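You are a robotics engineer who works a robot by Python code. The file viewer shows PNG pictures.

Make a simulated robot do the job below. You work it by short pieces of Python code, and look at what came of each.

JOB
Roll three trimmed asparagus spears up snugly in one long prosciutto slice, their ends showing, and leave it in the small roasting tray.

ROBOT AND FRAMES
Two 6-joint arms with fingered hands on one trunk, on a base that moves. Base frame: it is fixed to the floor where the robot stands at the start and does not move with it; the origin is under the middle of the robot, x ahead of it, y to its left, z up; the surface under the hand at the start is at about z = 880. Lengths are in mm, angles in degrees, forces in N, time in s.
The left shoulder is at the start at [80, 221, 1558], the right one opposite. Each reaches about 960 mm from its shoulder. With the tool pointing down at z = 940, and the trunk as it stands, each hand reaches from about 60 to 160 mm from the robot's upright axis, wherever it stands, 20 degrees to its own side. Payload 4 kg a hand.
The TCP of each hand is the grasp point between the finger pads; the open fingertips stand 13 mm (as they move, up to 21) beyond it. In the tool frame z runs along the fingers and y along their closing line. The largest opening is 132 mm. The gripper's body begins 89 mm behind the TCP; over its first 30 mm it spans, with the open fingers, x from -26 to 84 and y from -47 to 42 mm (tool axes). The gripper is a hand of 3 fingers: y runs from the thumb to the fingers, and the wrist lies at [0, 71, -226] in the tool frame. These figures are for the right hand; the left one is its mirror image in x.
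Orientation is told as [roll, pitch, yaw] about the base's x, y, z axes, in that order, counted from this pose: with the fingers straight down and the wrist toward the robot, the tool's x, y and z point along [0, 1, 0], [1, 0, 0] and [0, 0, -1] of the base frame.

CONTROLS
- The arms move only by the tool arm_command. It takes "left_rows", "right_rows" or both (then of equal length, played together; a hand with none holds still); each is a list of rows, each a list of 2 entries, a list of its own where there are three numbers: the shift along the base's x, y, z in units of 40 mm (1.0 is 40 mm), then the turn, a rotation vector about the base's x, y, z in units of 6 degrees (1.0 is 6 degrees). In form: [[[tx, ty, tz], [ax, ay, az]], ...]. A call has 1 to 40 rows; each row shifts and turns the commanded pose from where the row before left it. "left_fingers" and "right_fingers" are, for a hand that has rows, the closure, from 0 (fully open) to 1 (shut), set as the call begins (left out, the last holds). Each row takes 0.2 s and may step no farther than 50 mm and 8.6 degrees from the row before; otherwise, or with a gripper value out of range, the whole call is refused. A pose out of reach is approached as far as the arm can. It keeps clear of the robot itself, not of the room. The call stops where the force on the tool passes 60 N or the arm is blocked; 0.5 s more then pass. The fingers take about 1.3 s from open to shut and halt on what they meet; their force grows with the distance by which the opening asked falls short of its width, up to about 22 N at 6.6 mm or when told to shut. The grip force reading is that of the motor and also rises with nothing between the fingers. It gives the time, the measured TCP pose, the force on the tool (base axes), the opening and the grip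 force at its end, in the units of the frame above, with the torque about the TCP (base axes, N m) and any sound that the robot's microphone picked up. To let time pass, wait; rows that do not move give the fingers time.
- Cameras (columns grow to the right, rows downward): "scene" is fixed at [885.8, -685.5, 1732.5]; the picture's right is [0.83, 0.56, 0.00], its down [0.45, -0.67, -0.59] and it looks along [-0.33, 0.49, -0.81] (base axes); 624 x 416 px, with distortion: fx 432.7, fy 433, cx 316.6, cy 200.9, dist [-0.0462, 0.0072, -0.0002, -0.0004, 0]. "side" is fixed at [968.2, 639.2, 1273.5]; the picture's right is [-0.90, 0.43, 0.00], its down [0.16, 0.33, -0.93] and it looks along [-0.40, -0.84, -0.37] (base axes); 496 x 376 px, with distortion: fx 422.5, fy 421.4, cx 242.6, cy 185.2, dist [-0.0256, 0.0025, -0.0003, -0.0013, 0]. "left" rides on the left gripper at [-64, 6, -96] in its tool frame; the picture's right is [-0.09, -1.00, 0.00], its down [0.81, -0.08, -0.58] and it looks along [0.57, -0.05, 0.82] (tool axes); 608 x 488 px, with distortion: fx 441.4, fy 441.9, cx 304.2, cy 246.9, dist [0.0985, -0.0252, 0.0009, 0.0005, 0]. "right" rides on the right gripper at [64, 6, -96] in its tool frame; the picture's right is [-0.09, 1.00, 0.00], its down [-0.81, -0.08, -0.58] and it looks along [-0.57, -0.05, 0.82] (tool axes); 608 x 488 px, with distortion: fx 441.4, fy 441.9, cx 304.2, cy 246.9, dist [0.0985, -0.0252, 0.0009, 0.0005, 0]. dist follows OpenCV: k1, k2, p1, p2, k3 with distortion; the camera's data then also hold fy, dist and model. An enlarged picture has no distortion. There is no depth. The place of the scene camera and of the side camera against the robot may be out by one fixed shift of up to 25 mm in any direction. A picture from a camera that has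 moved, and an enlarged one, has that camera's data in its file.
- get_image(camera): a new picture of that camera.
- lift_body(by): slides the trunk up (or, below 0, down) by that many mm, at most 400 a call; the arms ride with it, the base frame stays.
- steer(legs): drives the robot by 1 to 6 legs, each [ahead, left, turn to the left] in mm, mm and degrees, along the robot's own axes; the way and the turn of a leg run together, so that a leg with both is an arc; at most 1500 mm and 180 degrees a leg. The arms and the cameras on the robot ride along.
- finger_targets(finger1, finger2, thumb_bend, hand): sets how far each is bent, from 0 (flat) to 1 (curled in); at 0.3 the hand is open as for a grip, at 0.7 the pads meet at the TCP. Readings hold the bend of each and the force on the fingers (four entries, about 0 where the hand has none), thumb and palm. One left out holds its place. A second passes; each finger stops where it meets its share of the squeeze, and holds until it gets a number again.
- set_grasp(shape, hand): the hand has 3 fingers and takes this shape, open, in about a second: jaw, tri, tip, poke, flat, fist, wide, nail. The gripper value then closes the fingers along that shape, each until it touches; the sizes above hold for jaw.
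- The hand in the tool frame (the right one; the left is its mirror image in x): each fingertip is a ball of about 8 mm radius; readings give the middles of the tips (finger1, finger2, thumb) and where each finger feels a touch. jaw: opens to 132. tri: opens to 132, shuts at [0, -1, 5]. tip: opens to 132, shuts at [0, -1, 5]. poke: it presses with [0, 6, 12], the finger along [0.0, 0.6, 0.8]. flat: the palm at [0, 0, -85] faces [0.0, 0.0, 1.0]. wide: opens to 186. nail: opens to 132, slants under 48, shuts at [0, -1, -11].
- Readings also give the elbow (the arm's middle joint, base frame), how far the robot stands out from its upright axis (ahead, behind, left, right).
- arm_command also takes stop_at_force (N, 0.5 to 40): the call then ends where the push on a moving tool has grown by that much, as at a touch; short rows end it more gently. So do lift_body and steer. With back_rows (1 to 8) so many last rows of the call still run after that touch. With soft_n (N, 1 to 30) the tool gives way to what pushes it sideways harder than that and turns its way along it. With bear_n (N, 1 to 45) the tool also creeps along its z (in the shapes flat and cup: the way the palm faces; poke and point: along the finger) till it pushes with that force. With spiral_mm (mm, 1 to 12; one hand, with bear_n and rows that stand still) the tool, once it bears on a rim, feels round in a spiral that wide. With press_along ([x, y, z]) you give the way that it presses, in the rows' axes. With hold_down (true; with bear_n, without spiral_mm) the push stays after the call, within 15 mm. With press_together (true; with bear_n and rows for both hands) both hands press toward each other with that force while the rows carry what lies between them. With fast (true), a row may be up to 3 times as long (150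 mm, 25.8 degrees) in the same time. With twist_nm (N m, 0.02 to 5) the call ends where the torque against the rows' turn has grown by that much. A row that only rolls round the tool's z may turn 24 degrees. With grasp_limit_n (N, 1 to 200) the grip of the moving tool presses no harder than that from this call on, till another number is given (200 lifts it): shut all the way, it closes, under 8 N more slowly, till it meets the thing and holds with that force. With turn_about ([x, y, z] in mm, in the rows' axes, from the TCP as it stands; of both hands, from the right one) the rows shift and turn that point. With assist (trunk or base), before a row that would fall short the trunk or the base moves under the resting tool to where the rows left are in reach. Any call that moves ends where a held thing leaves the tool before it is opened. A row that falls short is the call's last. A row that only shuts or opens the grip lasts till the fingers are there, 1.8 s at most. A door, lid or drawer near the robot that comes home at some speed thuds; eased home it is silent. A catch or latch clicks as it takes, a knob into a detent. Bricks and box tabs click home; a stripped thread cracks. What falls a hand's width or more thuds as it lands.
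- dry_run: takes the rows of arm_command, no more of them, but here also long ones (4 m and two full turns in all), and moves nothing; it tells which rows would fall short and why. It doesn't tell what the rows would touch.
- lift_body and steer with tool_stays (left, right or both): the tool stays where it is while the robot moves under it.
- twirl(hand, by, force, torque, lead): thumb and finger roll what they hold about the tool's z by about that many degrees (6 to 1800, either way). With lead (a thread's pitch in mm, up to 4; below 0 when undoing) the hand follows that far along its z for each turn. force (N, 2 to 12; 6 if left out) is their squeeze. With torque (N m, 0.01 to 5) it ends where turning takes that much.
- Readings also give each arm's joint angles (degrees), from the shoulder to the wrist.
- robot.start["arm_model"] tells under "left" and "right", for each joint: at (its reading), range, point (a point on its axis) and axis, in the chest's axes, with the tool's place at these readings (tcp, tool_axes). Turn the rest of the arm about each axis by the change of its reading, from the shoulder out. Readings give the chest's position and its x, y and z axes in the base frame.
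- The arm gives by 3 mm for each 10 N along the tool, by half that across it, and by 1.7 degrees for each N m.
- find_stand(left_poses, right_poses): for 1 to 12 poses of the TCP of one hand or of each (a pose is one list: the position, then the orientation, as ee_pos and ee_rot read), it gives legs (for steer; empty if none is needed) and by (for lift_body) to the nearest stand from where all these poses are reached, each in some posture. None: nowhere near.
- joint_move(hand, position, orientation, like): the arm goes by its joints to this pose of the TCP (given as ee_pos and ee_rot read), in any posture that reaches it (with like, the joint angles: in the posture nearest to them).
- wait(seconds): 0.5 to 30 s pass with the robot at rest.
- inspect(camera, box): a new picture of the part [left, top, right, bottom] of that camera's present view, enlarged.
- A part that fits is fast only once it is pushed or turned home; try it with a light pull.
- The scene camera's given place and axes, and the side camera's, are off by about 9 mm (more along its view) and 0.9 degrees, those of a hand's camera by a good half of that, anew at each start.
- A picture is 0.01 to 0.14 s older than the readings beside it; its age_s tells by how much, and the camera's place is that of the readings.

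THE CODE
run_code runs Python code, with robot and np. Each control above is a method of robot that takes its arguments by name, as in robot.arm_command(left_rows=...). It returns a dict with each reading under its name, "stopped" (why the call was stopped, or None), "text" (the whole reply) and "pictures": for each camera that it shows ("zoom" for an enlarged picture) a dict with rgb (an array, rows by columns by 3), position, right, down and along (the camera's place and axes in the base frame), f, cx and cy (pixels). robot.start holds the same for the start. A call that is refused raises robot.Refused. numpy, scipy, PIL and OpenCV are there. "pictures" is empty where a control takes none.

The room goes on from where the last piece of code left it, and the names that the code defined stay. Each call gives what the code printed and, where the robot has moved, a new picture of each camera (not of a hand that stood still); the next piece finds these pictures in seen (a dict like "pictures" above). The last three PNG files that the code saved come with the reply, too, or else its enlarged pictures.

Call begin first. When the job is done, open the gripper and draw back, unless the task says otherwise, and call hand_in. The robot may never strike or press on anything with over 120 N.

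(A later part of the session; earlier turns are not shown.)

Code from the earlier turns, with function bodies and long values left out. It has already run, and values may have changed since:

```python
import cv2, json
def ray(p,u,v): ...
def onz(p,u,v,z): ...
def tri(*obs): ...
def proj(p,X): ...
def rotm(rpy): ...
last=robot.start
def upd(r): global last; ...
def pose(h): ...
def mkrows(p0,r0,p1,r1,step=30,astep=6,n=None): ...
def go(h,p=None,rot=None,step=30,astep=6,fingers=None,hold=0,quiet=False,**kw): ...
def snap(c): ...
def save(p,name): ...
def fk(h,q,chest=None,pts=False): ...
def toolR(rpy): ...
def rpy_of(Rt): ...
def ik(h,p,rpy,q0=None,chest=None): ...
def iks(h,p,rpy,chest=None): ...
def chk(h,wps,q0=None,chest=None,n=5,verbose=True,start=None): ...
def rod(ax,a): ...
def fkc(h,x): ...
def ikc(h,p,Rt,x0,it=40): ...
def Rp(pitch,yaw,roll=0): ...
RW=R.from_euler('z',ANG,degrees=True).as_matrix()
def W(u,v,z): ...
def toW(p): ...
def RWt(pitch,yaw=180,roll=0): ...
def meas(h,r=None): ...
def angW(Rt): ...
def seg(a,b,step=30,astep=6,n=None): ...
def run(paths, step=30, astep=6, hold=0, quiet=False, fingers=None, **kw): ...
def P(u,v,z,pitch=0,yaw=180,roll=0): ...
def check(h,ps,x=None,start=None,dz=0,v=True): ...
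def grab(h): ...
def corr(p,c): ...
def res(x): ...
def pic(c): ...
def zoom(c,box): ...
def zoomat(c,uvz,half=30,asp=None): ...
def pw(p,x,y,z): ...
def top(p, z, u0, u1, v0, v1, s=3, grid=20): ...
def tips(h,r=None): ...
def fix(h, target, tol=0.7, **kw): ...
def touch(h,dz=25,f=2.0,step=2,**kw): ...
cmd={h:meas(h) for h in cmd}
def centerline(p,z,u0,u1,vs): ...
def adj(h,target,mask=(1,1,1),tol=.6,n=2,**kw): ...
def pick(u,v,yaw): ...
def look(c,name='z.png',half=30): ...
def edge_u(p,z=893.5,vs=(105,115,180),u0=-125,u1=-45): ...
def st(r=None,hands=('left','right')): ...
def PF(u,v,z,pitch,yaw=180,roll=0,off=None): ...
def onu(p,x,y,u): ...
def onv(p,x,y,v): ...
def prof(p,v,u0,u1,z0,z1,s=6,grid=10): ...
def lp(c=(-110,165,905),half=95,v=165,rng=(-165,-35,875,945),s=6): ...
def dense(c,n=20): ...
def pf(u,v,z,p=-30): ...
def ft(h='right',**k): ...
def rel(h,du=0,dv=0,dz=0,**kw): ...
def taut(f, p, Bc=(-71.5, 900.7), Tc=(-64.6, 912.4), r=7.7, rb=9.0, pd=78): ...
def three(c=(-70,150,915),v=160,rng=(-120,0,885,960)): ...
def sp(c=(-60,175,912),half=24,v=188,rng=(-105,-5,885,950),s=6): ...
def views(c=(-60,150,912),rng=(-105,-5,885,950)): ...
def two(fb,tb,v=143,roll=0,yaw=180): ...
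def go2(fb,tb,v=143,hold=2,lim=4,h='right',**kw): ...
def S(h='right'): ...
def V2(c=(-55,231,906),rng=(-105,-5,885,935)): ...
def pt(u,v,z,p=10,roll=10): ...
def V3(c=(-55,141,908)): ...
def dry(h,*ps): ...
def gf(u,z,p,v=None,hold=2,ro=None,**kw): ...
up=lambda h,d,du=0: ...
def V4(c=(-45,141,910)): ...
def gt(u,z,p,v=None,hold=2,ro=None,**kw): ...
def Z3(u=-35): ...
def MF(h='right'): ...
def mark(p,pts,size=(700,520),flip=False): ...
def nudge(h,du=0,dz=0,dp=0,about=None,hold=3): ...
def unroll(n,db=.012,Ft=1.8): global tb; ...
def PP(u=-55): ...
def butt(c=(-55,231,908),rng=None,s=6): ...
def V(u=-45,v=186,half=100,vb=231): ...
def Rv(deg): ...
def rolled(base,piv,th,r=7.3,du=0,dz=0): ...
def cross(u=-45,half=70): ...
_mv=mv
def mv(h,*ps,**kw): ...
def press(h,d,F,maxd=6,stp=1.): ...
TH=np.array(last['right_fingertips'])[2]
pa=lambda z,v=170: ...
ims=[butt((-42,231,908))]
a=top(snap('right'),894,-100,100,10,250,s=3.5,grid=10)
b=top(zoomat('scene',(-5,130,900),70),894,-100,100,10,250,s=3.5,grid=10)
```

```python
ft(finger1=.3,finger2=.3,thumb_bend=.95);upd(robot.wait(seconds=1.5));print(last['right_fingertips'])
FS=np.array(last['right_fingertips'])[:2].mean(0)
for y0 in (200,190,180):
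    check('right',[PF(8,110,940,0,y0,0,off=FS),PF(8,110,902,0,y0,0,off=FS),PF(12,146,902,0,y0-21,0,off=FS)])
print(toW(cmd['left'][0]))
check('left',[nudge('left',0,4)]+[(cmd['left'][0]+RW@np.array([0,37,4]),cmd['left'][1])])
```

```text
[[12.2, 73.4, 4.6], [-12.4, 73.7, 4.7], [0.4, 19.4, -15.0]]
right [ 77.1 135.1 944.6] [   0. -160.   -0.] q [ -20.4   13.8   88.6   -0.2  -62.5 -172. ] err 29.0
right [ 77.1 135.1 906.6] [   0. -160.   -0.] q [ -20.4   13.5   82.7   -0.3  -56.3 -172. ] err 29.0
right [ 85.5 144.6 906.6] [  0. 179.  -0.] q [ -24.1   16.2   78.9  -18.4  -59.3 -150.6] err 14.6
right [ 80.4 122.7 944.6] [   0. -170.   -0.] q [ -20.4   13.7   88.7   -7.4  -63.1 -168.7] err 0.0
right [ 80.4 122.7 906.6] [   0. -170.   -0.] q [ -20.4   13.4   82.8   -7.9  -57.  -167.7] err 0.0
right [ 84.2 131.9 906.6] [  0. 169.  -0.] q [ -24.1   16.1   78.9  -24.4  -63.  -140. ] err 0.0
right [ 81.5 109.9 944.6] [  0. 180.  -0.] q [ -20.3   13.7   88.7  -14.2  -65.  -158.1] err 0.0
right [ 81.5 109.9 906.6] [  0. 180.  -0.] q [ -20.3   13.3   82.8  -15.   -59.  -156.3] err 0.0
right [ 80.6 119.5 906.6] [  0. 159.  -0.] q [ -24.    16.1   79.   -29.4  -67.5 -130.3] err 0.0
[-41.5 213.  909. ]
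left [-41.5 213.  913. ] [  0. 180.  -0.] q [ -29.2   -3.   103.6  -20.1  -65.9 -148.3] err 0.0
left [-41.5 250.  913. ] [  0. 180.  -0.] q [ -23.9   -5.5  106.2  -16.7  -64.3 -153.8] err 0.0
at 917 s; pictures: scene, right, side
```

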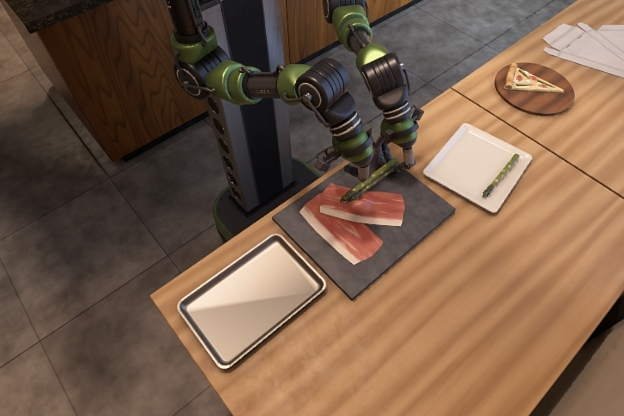

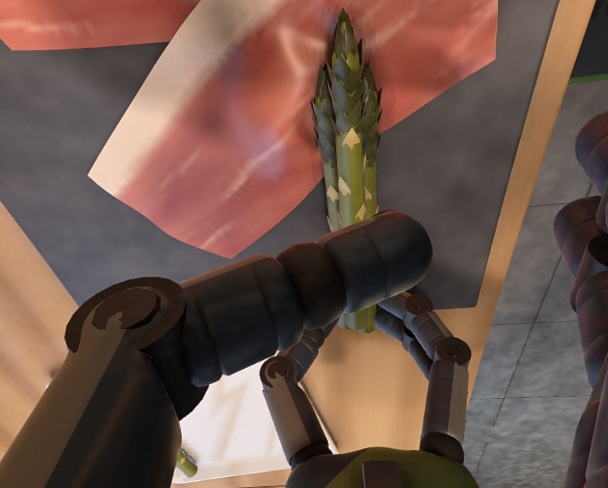

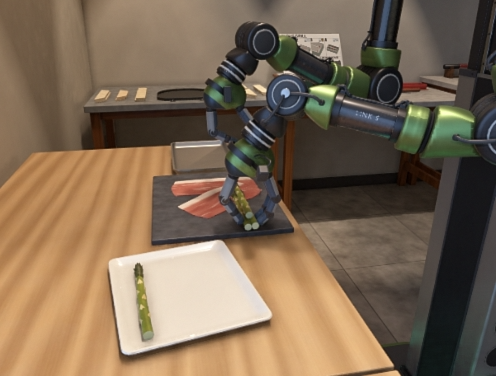

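```python
z1=zoomat('scene',(-10,90,895),75);t1=top(z1,894,-130,110,-60,240,s=2.8,grid=10)
upd(robot.wait(seconds=1.));S('left');print(MF('left'),last['left_width'],last['left_finger_force'],last['left_torque'])
z2=zoomat('scene',(-10,90,895),75);t2=top(z2,894,-130,110,-60,240,s=2.8,grid=10)
save(np.hstack([t1,t2]),'t.png')
f=lambda b:cv2.resize(np.ascontiguousarray(b),(660,480))
save(np.hstack([f(zoomat('side',(-40,130,900),45)['rgb']),f(snap('left')['rgb'])]),'p.png')
```

```text
f [-60.  905.2] t [-22.3 906.4] v 214.5 F [0.1 0.3 2.7] ff [4.1 3.6 0.  0.1 7.2 0. ] bend [0.64, 0.64, 0.63] None
[-0.5  0.8  2.4] 23.7 9.7 [-0.01, -0.03, 0.01]
at 921 s; pictures: scene, side, t.png, p.png
```

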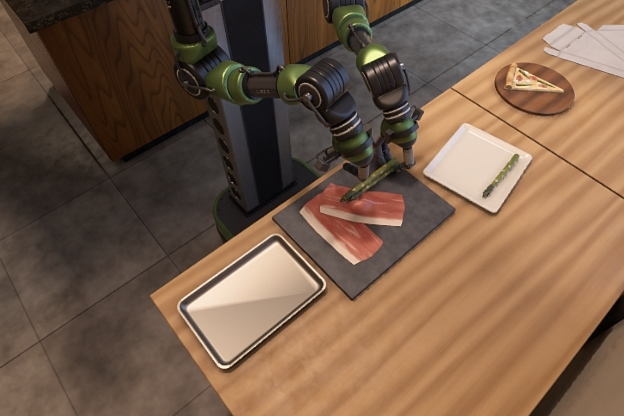

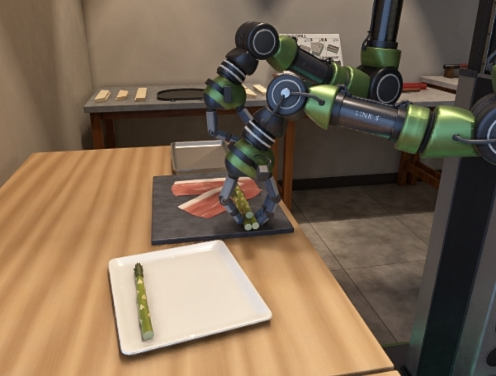

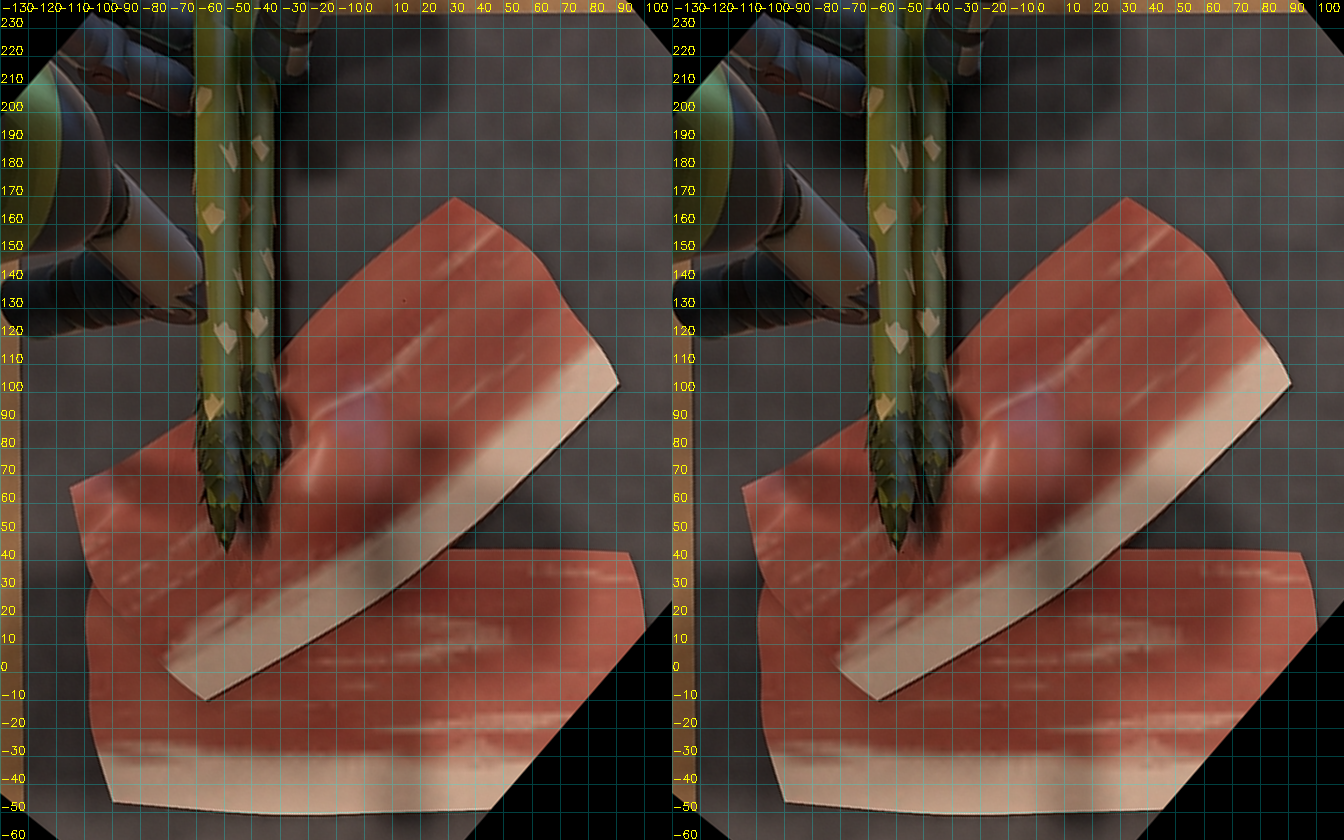

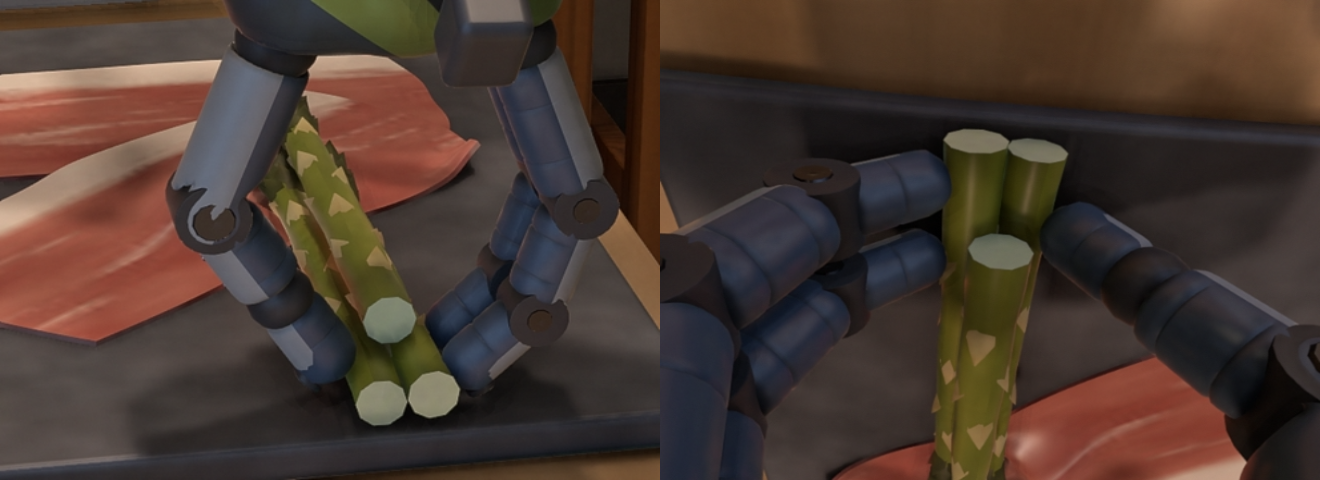

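```python
mv('left',nudge('left',0,10),step=2,hold=2,quiet=True);S('left');print(MF('left'),last['left_torque'])
f=lambda b:cv2.resize(np.ascontiguousarray(b),(660,480))
a=f(zoomat('side',(-40,130,905),45)['rgb'])
mv('left',nudge('left',0,10),step=2,hold=3,quiet=True);S('left');print(MF('left'),last['left_torque'])
save(np.vstack([np.hstack([a,f(zoomat('side',(-40,130,905),45)['rgb'])]),np.hstack([f(zoomat('scene',(-30,90,900),55)['rgb']),f(snap('right')['rgb'])])]),'p.png')
```

```text
f [-55.2 913.7] t [-27.4 914.3] v 213.8 F [-0.   0.8  1.4] ff [0.1 1.2 0.  0.  2.6 0. ] bend [0.68, 0.66, 0.66] None
[-0.4 -0.1  0.7] [0.01, -0.04, -0.04]
f [-54.4 924.6] t [-25.6 925.7] v 214.1 F [ 0.4 -0.1  0.2] ff [0.1 0.6 0.  0.1 0.6 0. ] bend [0.67, 0.66, 0.67] None
[-0.1 -0.2 -0.2] [0.03, 0.0, -0.01]
at 927 s; pictures: scene, left, side, p.png
```

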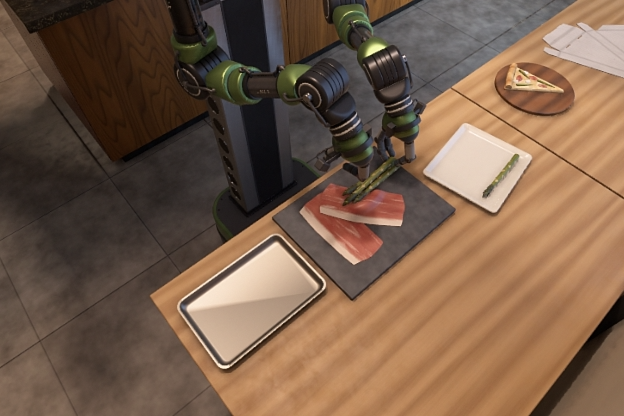

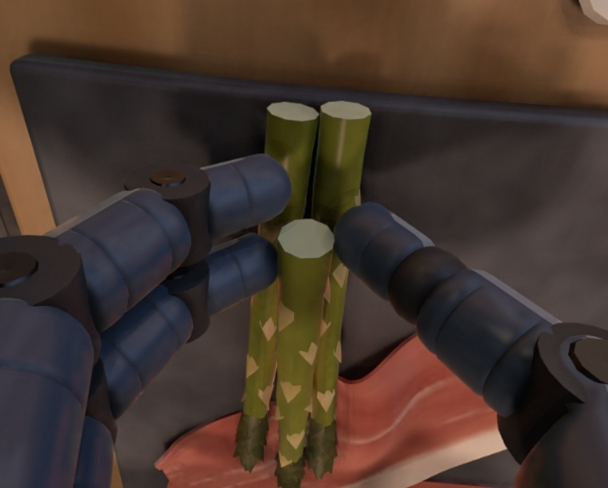

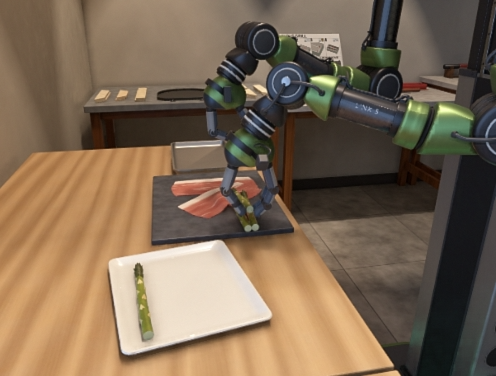

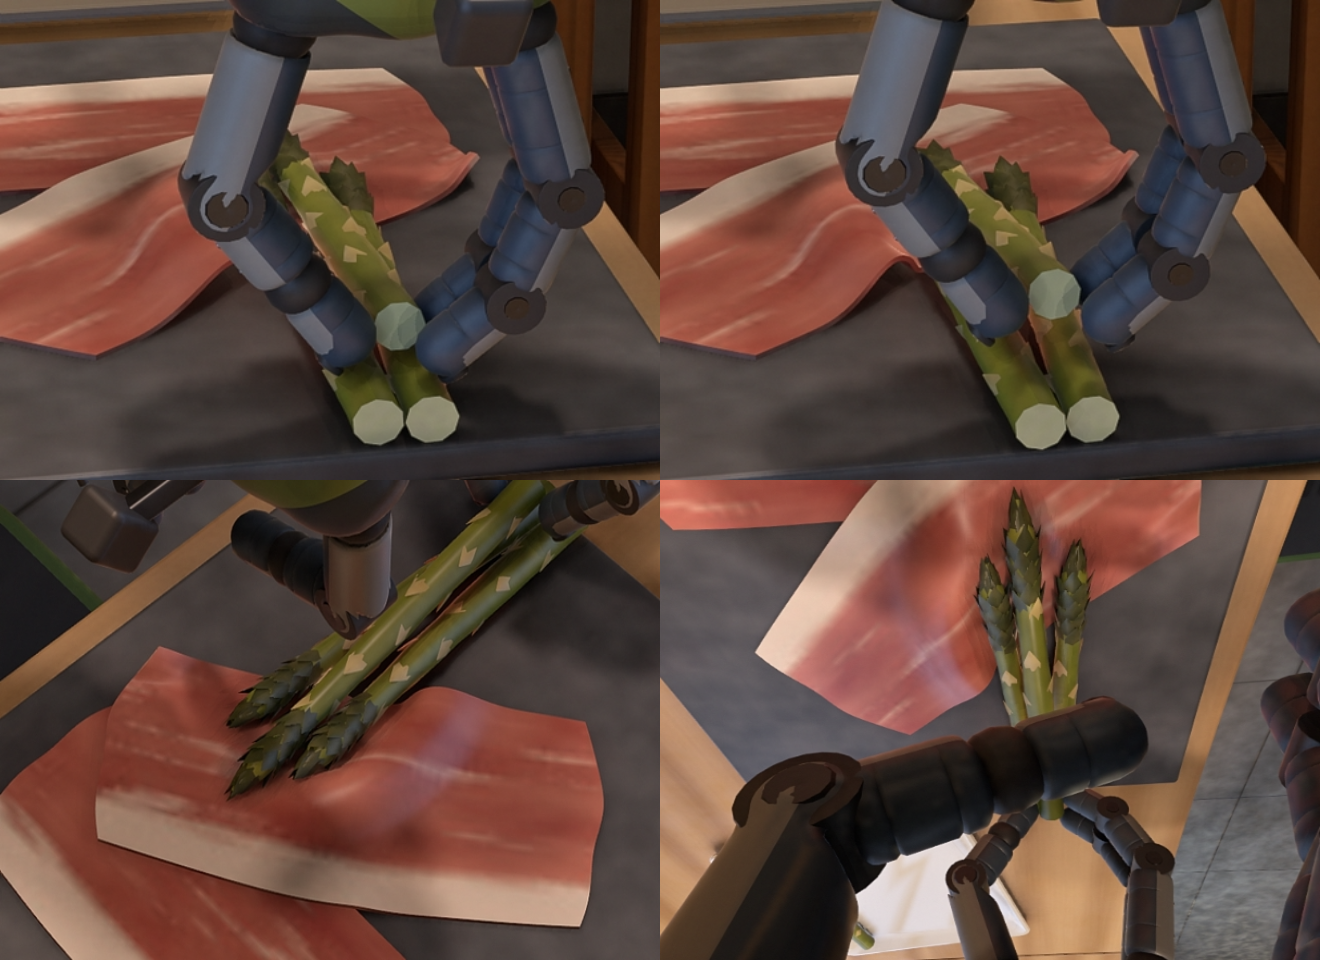

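```python
z3=zoomat('scene',(-10,90,895),75);t3=top(z3,894,-130,110,-60,240,s=2.8,grid=10)
save(np.hstack([t2,t3]),'t.png')
save(np.hstack([f(zoomat('side',(-25,105,900),22)['rgb']),f(zoomat('right',(-35,85,900),110)['rgb'])]),'p.png')
```

```text
at 927 s; pictures: t.png, p.png
```

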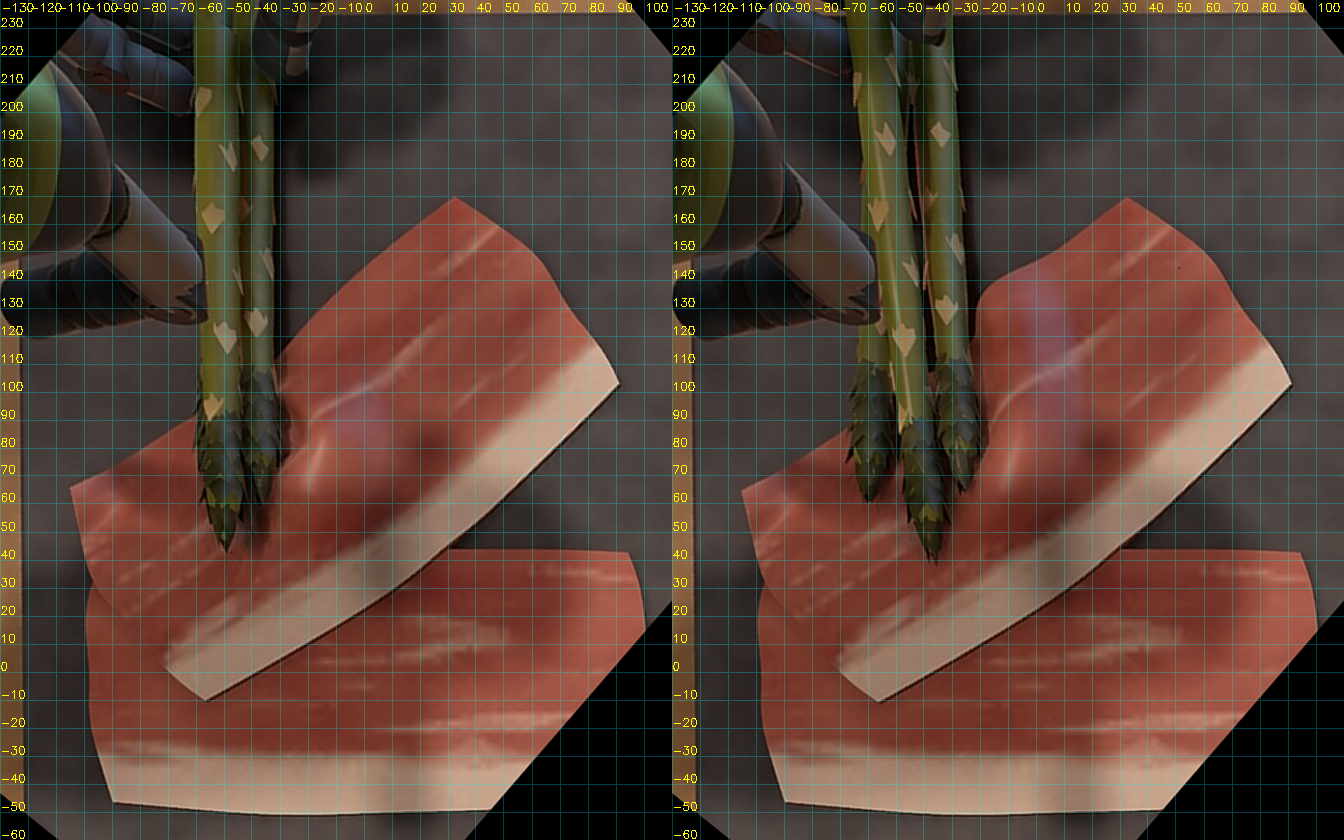

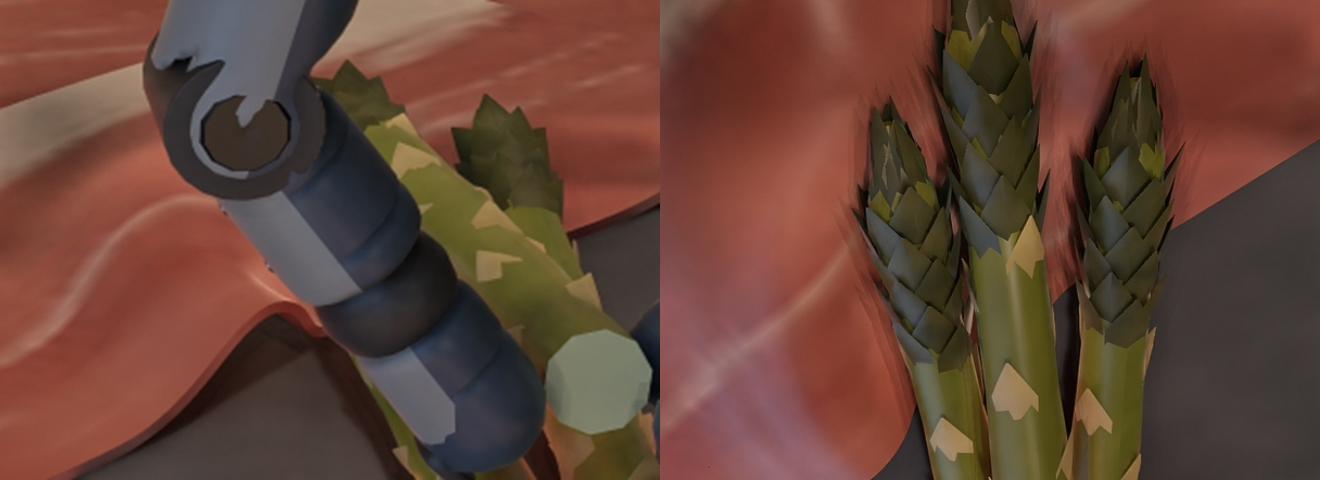

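```python
mv('right',P(20,40,1010,0,180,10),fingers=0,quiet=True,hold=2)
mv('left',nudge('left',0,-12),step=2,hold=2,quiet=True,stop_at_force=2);S('left')
mv('left',cmd['left'],fingers=.62,hold=4,quiet=True)
mv('left',nudge('left',0,35),step=6,hold=1,quiet=True)
mv('left',P(-42,175,965),step=12,hold=2,quiet=True);S('left')
a=top(snap('left'),901,-100,30,30,250,s=3.6,grid=10);b=top(snap('right'),901,-100,30,30,250,s=3.6,grid=10)
save(np.hstack([a,b]),'t.png');save(butt((-42,233,906)),'b.png')
```

```text
L uvz [-41.3 214.5 918.3] pyr [  0.6 179.9  -0.3] F [-0.5  0.3  2.2] w 12.5 gf 0.5 ff [0.0, 0.5, 0.1, 0.0, 2.1, 0.0] | cmd [-41.3 214.5 918.3]
STOPPED stopped in row 8 (left hand): the force on the tool changed by as much as was asked; the commanded pose now li
  > left_touch: [-, [10.8, 7.8, 2.6], [-0.2, -11.9, 9.9]]
f [-54.4 912.8] t [-25.6 913.9] v 214.5 F [-0.5  0.3  2.2] ff [0.  0.5 0.1 0.  2.1 0. ] bend [0.67, 0.66, 0.66] stopped in row 8 (left hand): the force on the tool changed by as much as was asked; the commanded pose now lies on the row's line, as far along as the tool got
f [-77.1 960.7] t [ -9.  961.9] v 176.1 F [ 0.2 -0.1  0.3] ff [0.  0.  0.  0.1 0.  0. ] bend [0.55, 0.55, 0.55] None
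at 935 s; pictures: scene, right, left, side, t.png, b.png
```

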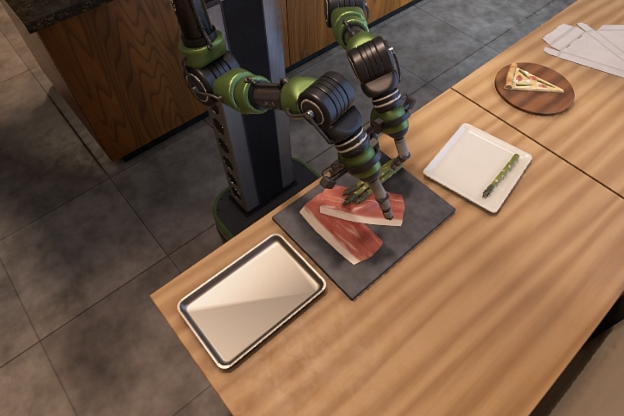

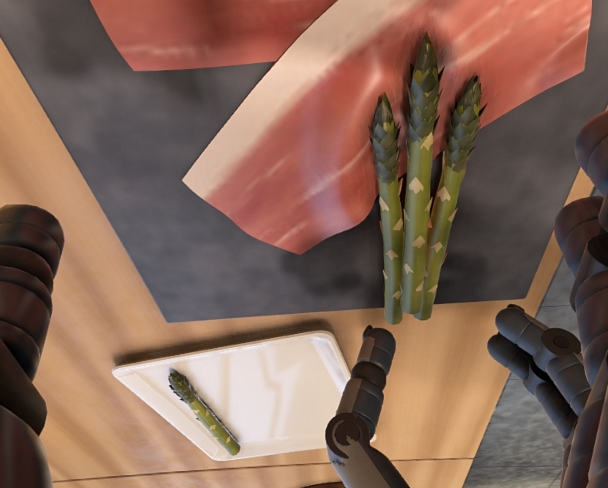

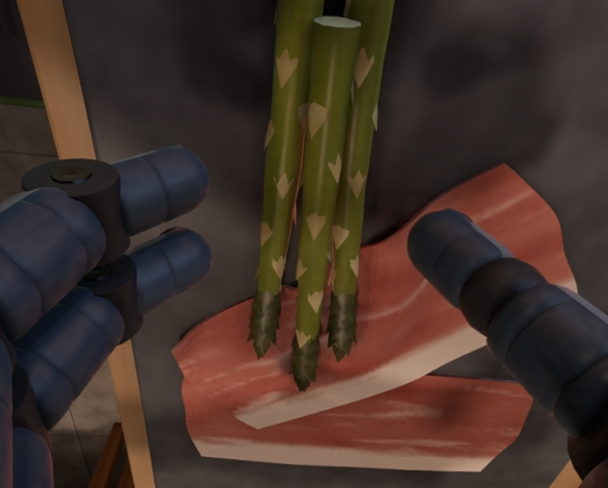

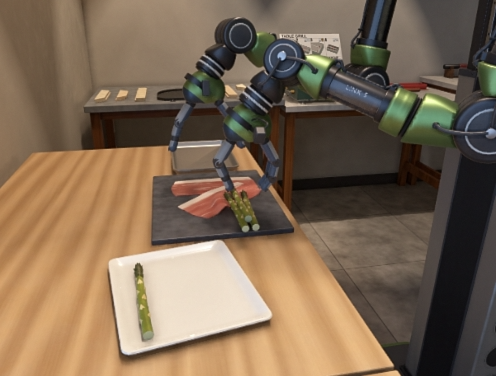

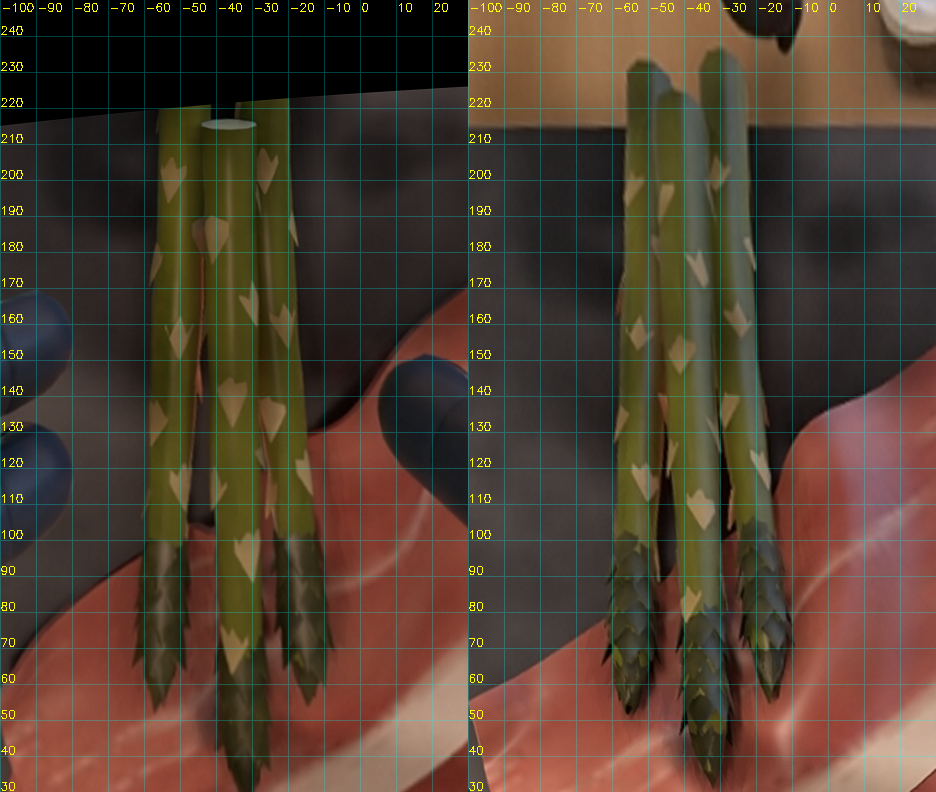

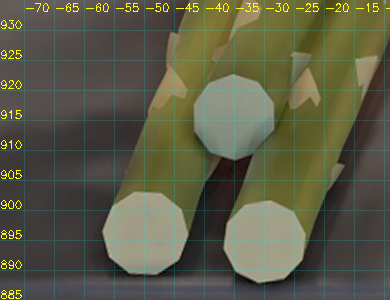

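```python
import inspect as _ins
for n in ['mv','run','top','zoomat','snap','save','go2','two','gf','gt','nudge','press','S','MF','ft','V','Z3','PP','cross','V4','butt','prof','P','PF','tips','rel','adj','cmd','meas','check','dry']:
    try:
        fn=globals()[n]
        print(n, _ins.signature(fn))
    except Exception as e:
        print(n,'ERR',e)
S('left');S('right')
im=top(zoomat('scene',(-10,90,895),75),894,-160,150,-110,270,s=2.4,grid=10)
save(im,'a.png')
```

```text
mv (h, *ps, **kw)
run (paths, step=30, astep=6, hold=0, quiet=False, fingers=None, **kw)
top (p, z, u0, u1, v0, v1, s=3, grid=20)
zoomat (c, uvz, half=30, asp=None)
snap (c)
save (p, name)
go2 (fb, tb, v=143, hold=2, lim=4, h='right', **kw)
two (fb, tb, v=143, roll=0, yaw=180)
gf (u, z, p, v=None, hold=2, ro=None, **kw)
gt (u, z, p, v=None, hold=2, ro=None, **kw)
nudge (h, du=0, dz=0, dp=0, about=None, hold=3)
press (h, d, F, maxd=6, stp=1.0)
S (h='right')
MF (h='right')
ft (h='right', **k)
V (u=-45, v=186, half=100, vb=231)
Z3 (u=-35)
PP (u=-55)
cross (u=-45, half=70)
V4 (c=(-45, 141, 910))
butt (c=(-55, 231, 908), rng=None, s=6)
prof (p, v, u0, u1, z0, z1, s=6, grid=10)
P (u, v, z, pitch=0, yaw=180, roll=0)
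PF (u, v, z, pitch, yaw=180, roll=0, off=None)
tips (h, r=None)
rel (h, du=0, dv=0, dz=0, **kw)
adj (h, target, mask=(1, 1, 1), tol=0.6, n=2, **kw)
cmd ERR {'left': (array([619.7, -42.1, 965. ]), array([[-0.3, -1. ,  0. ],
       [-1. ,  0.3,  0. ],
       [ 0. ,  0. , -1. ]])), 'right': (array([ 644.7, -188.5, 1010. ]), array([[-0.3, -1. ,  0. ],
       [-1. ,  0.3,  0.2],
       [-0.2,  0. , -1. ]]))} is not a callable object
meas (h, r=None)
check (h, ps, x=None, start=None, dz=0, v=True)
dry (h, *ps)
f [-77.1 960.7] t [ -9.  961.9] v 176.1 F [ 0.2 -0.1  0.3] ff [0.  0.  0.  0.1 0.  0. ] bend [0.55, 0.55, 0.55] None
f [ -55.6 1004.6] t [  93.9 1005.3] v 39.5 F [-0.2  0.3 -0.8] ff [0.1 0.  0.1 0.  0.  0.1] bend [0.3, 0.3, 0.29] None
at 935 s; pictures: a.png
```

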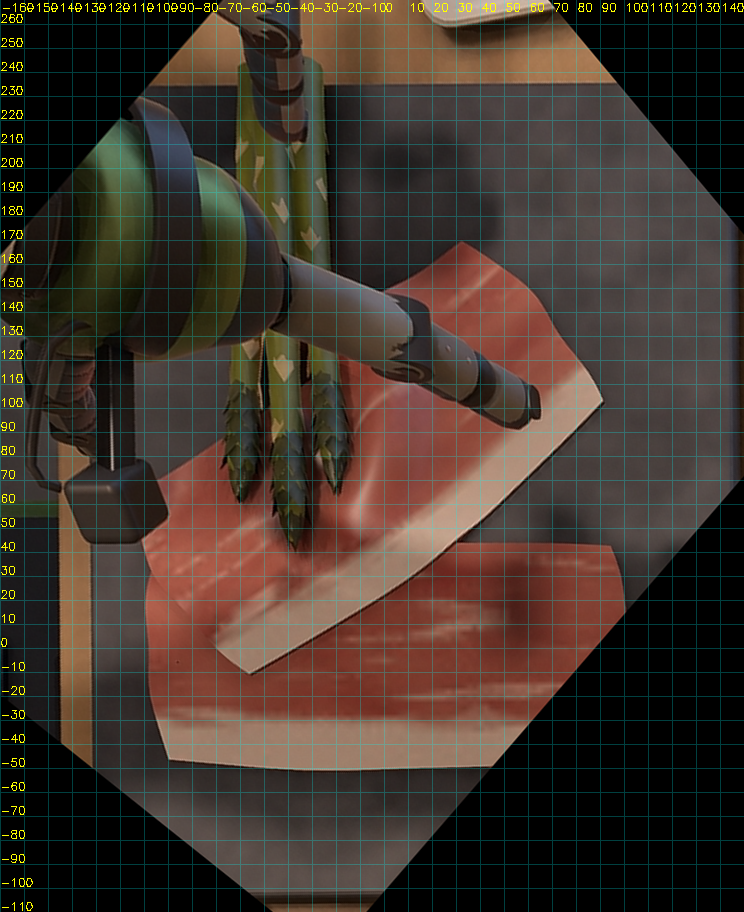

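```python
for c in ['scene','side','left','right']:
    p=snap(c)
    print(c, p['rgb'].shape)
from PIL import Image
def toim(p):
    return Image.fromarray(p['rgb']) if isinstance(p,dict) else p
a=toim(snap('scene'));b=toim(snap('side'));c=toim(snap('left'));d=toim(snap('right'))
M=Image.new('RGB',(1240,910))
M.paste(a,(0,0));M.paste(b,(630,0));M.paste(c,(0,420));M.paste(d,(630,420))
M.save('all.png')
```

```text
scene (416, 624, 3)
side (376, 496, 3)
left (488, 608, 3)
right (488, 608, 3)
at 935 s; pictures: all.png
```

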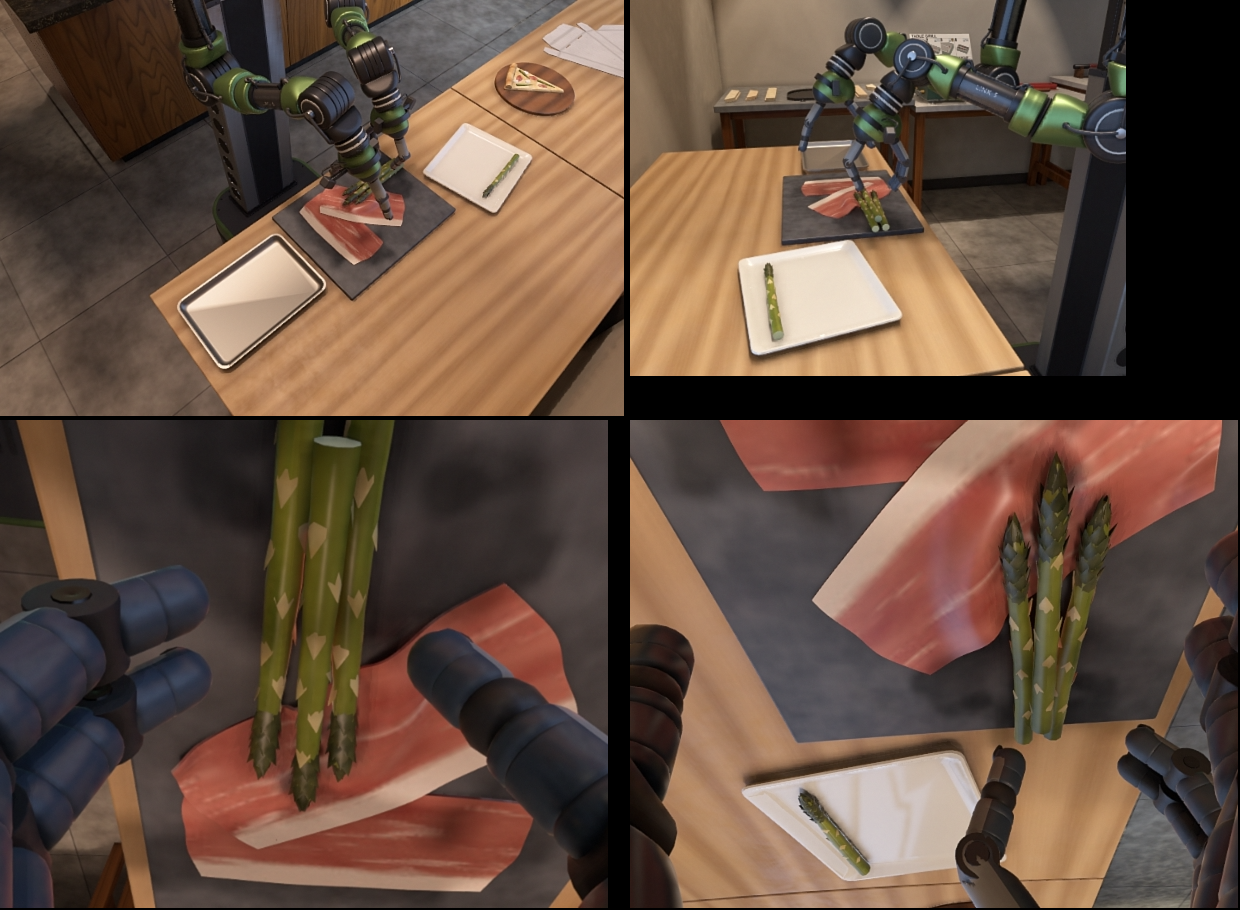

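```python
a=top(snap('left'),899,-110,30,20,250,s=3,grid=10)
b=top(snap('right'),899,-110,30,20,250,s=3,grid=10)
def hcat(*ims):
    ims=[i if isinstance(i,Image.Image) else Image.fromarray(i['rgb'] if isinstance(i,dict) else i) for i in ims]
    M=Image.new('RGB',(sum(i.size[0] for i in ims)+4*len(ims),max(i.size[1] for i in ims)))
    x=0
    for i in ims: M.paste(i,(x,0));x+=i.size[0]+4
    return M
print(type(a))
hcat(a,b).save('a.png')
for h in ['left']:
    for j in robot.start['arm_model'][h]['joints'] if 'joints' in robot.start['arm_model'][h] else robot.start['arm_model'][h].items(): print(j)
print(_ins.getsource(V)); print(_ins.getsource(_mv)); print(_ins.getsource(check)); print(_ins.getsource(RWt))
```

```text
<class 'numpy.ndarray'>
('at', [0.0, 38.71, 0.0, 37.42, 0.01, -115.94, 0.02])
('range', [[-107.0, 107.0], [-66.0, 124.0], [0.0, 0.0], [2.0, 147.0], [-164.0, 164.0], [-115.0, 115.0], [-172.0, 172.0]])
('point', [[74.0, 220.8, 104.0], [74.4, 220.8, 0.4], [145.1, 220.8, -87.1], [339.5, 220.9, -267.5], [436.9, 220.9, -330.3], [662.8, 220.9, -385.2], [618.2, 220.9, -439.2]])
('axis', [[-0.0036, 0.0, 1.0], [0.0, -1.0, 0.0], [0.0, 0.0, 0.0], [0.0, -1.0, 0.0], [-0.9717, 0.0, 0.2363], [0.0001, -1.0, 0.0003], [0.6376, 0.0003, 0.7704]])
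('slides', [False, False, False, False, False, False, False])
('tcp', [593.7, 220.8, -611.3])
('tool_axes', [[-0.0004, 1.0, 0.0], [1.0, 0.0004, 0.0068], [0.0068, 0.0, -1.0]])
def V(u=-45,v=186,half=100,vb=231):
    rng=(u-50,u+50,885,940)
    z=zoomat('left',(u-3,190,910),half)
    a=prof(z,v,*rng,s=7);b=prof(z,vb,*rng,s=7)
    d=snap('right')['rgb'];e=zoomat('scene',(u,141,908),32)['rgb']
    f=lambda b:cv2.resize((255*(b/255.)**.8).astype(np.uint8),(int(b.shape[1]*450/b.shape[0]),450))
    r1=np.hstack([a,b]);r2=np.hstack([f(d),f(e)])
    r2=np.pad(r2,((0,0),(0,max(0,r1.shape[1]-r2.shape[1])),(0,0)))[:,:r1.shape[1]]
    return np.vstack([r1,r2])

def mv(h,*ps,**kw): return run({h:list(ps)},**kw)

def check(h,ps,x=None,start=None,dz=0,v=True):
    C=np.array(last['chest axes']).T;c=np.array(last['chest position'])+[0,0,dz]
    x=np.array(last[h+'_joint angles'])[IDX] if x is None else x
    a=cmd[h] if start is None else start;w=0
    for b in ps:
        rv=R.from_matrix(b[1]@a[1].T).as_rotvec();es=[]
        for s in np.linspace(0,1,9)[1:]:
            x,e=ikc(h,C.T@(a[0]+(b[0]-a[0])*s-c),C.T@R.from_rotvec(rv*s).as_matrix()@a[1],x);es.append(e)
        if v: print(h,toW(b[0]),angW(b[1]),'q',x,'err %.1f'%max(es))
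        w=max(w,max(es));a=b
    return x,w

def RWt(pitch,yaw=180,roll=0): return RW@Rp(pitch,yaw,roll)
at 935 s; pictures: a.png
```

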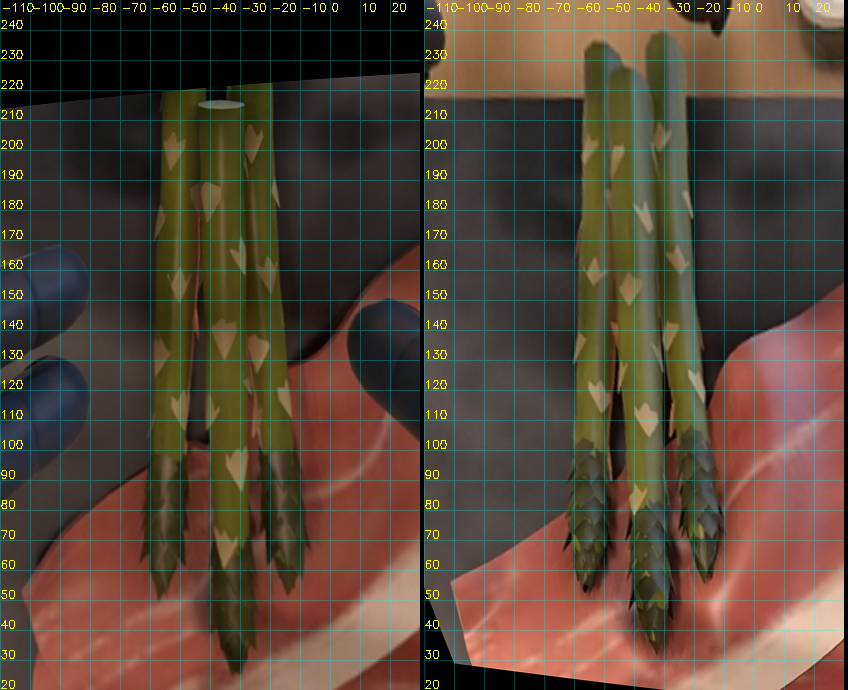

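```python
def U(a): 
    return Image.fromarray(a) if isinstance(a,np.ndarray) else (Image.fromarray(a['rgb']) if isinstance(a,dict) else a)
def hcat(*ims,H=None):
    ims=[U(i) for i in ims]
    if H: ims=[i.resize((int(i.size[0]*H/i.size[1]),H)) for i in ims]
    M=Image.new('RGB',(sum(i.size[0] for i in ims)+4*len(ims),max(i.size[1] for i in ims)))
    x=0
    for i in ims: M.paste(i,(x,0));x+=i.size[0]+4
    return M
def vcat(*ims):
    ims=[U(i) for i in ims]
    M=Image.new('RGB',(max(i.size[0] for i in ims),sum(i.size[1] for i in ims)+4*len(ims)))
    y=0
    for i in ims: M.paste(i,(0,y));y+=i.size[1]+4
    return M
mv('left',P(-35,200,945),P(-35,200,930),fingers=.78,hold=2,quiet=True);S('left')
hcat(butt((-38,217,910)),top(snap('right'),911,-90,20,140,250,s=4,grid=10),H=450).save('a.png')
```

```text
f [-54.9 924.5] t [-13.4 926.4] v 199.7 F [-0.7  0.   0.3] ff [0. 0. 0. 0. 0. 0.] bend [0.62, 0.62, 0.62] None
at 936 s; pictures: scene, left, side, a.png
```

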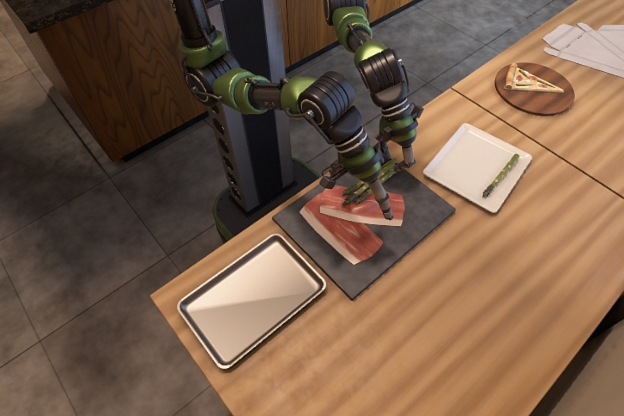

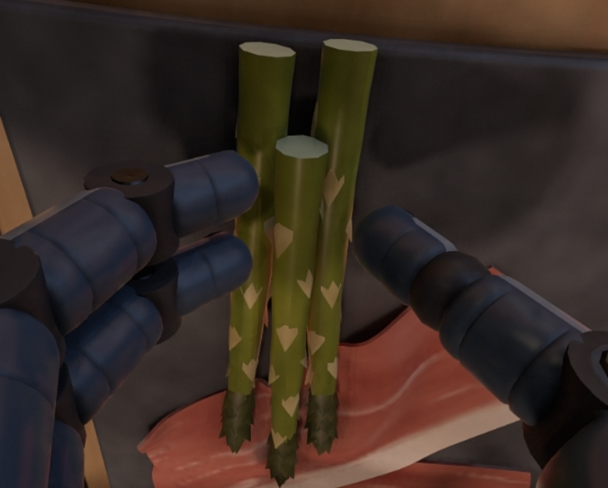

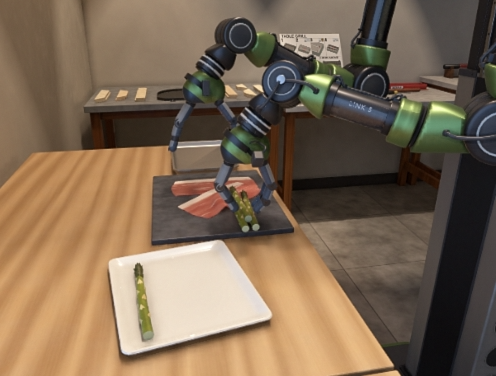

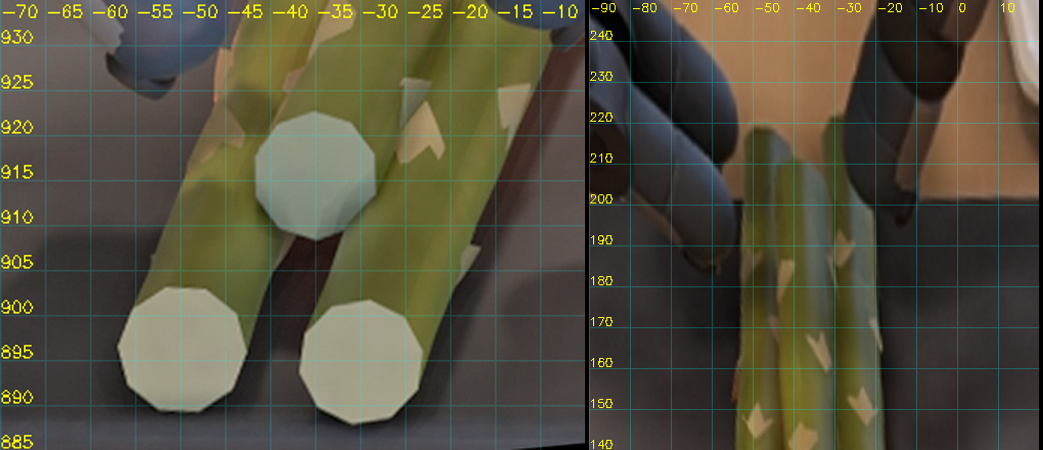

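```python
mv('left',P(-36,198,917.5),step=4,hold=2,quiet=True,stop_at_force=2.5);S('left')
mv('left',cmd['left'],fingers=1.,hold=6,quiet=True,grasp_limit_n=4);S('left');print(last['left_opening'] if 'left_opening' in last else [k for k in last if 'left' in k])
a=snap('left')
rel('left',0,18,1.5,step=4,hold=2,quiet=True);S('left')
hcat(a,snap('left')).save('a.png')
```

```text
f [-57.2 912. ] t [-10.8 913.4] v 199.1 F [-0.2 -0.3  0.2] ff [0.1 0.  0.  0.  0.1 0.1] bend [0.61, 0.62, 0.61] None
f [-49.5 913.5] t [-20.7 914.8] v 198.2 F [-0.6 -0.3  1.8] ff [2.5 2.3 0.  0.  4.1 0.1] bend [0.67, 0.67, 0.67] None
['left_ee_pos', 'left_ee_rot', 'left_ft_force', 'left_mean force', 'left_torque', 'left_width', 'left_finger_force', 'left_shape', 'left_bend', 'left_finger forces', 'left_fingertips', 'left_touch', 'left_joint angles', 'left_elbow', "left joints allow a turn about the tool's z of", 'trunk travel left (down, up)']
f [-48.4 914.2] t [-21.2 915.1] v 216.7 F [ 0.3 -0.4 -0.3] ff [2.7 1.5 0.1 0.  4.2 0.1] bend [0.67, 0.67, 0.66] None
at 941 s; pictures: scene, left, side, a.png
```

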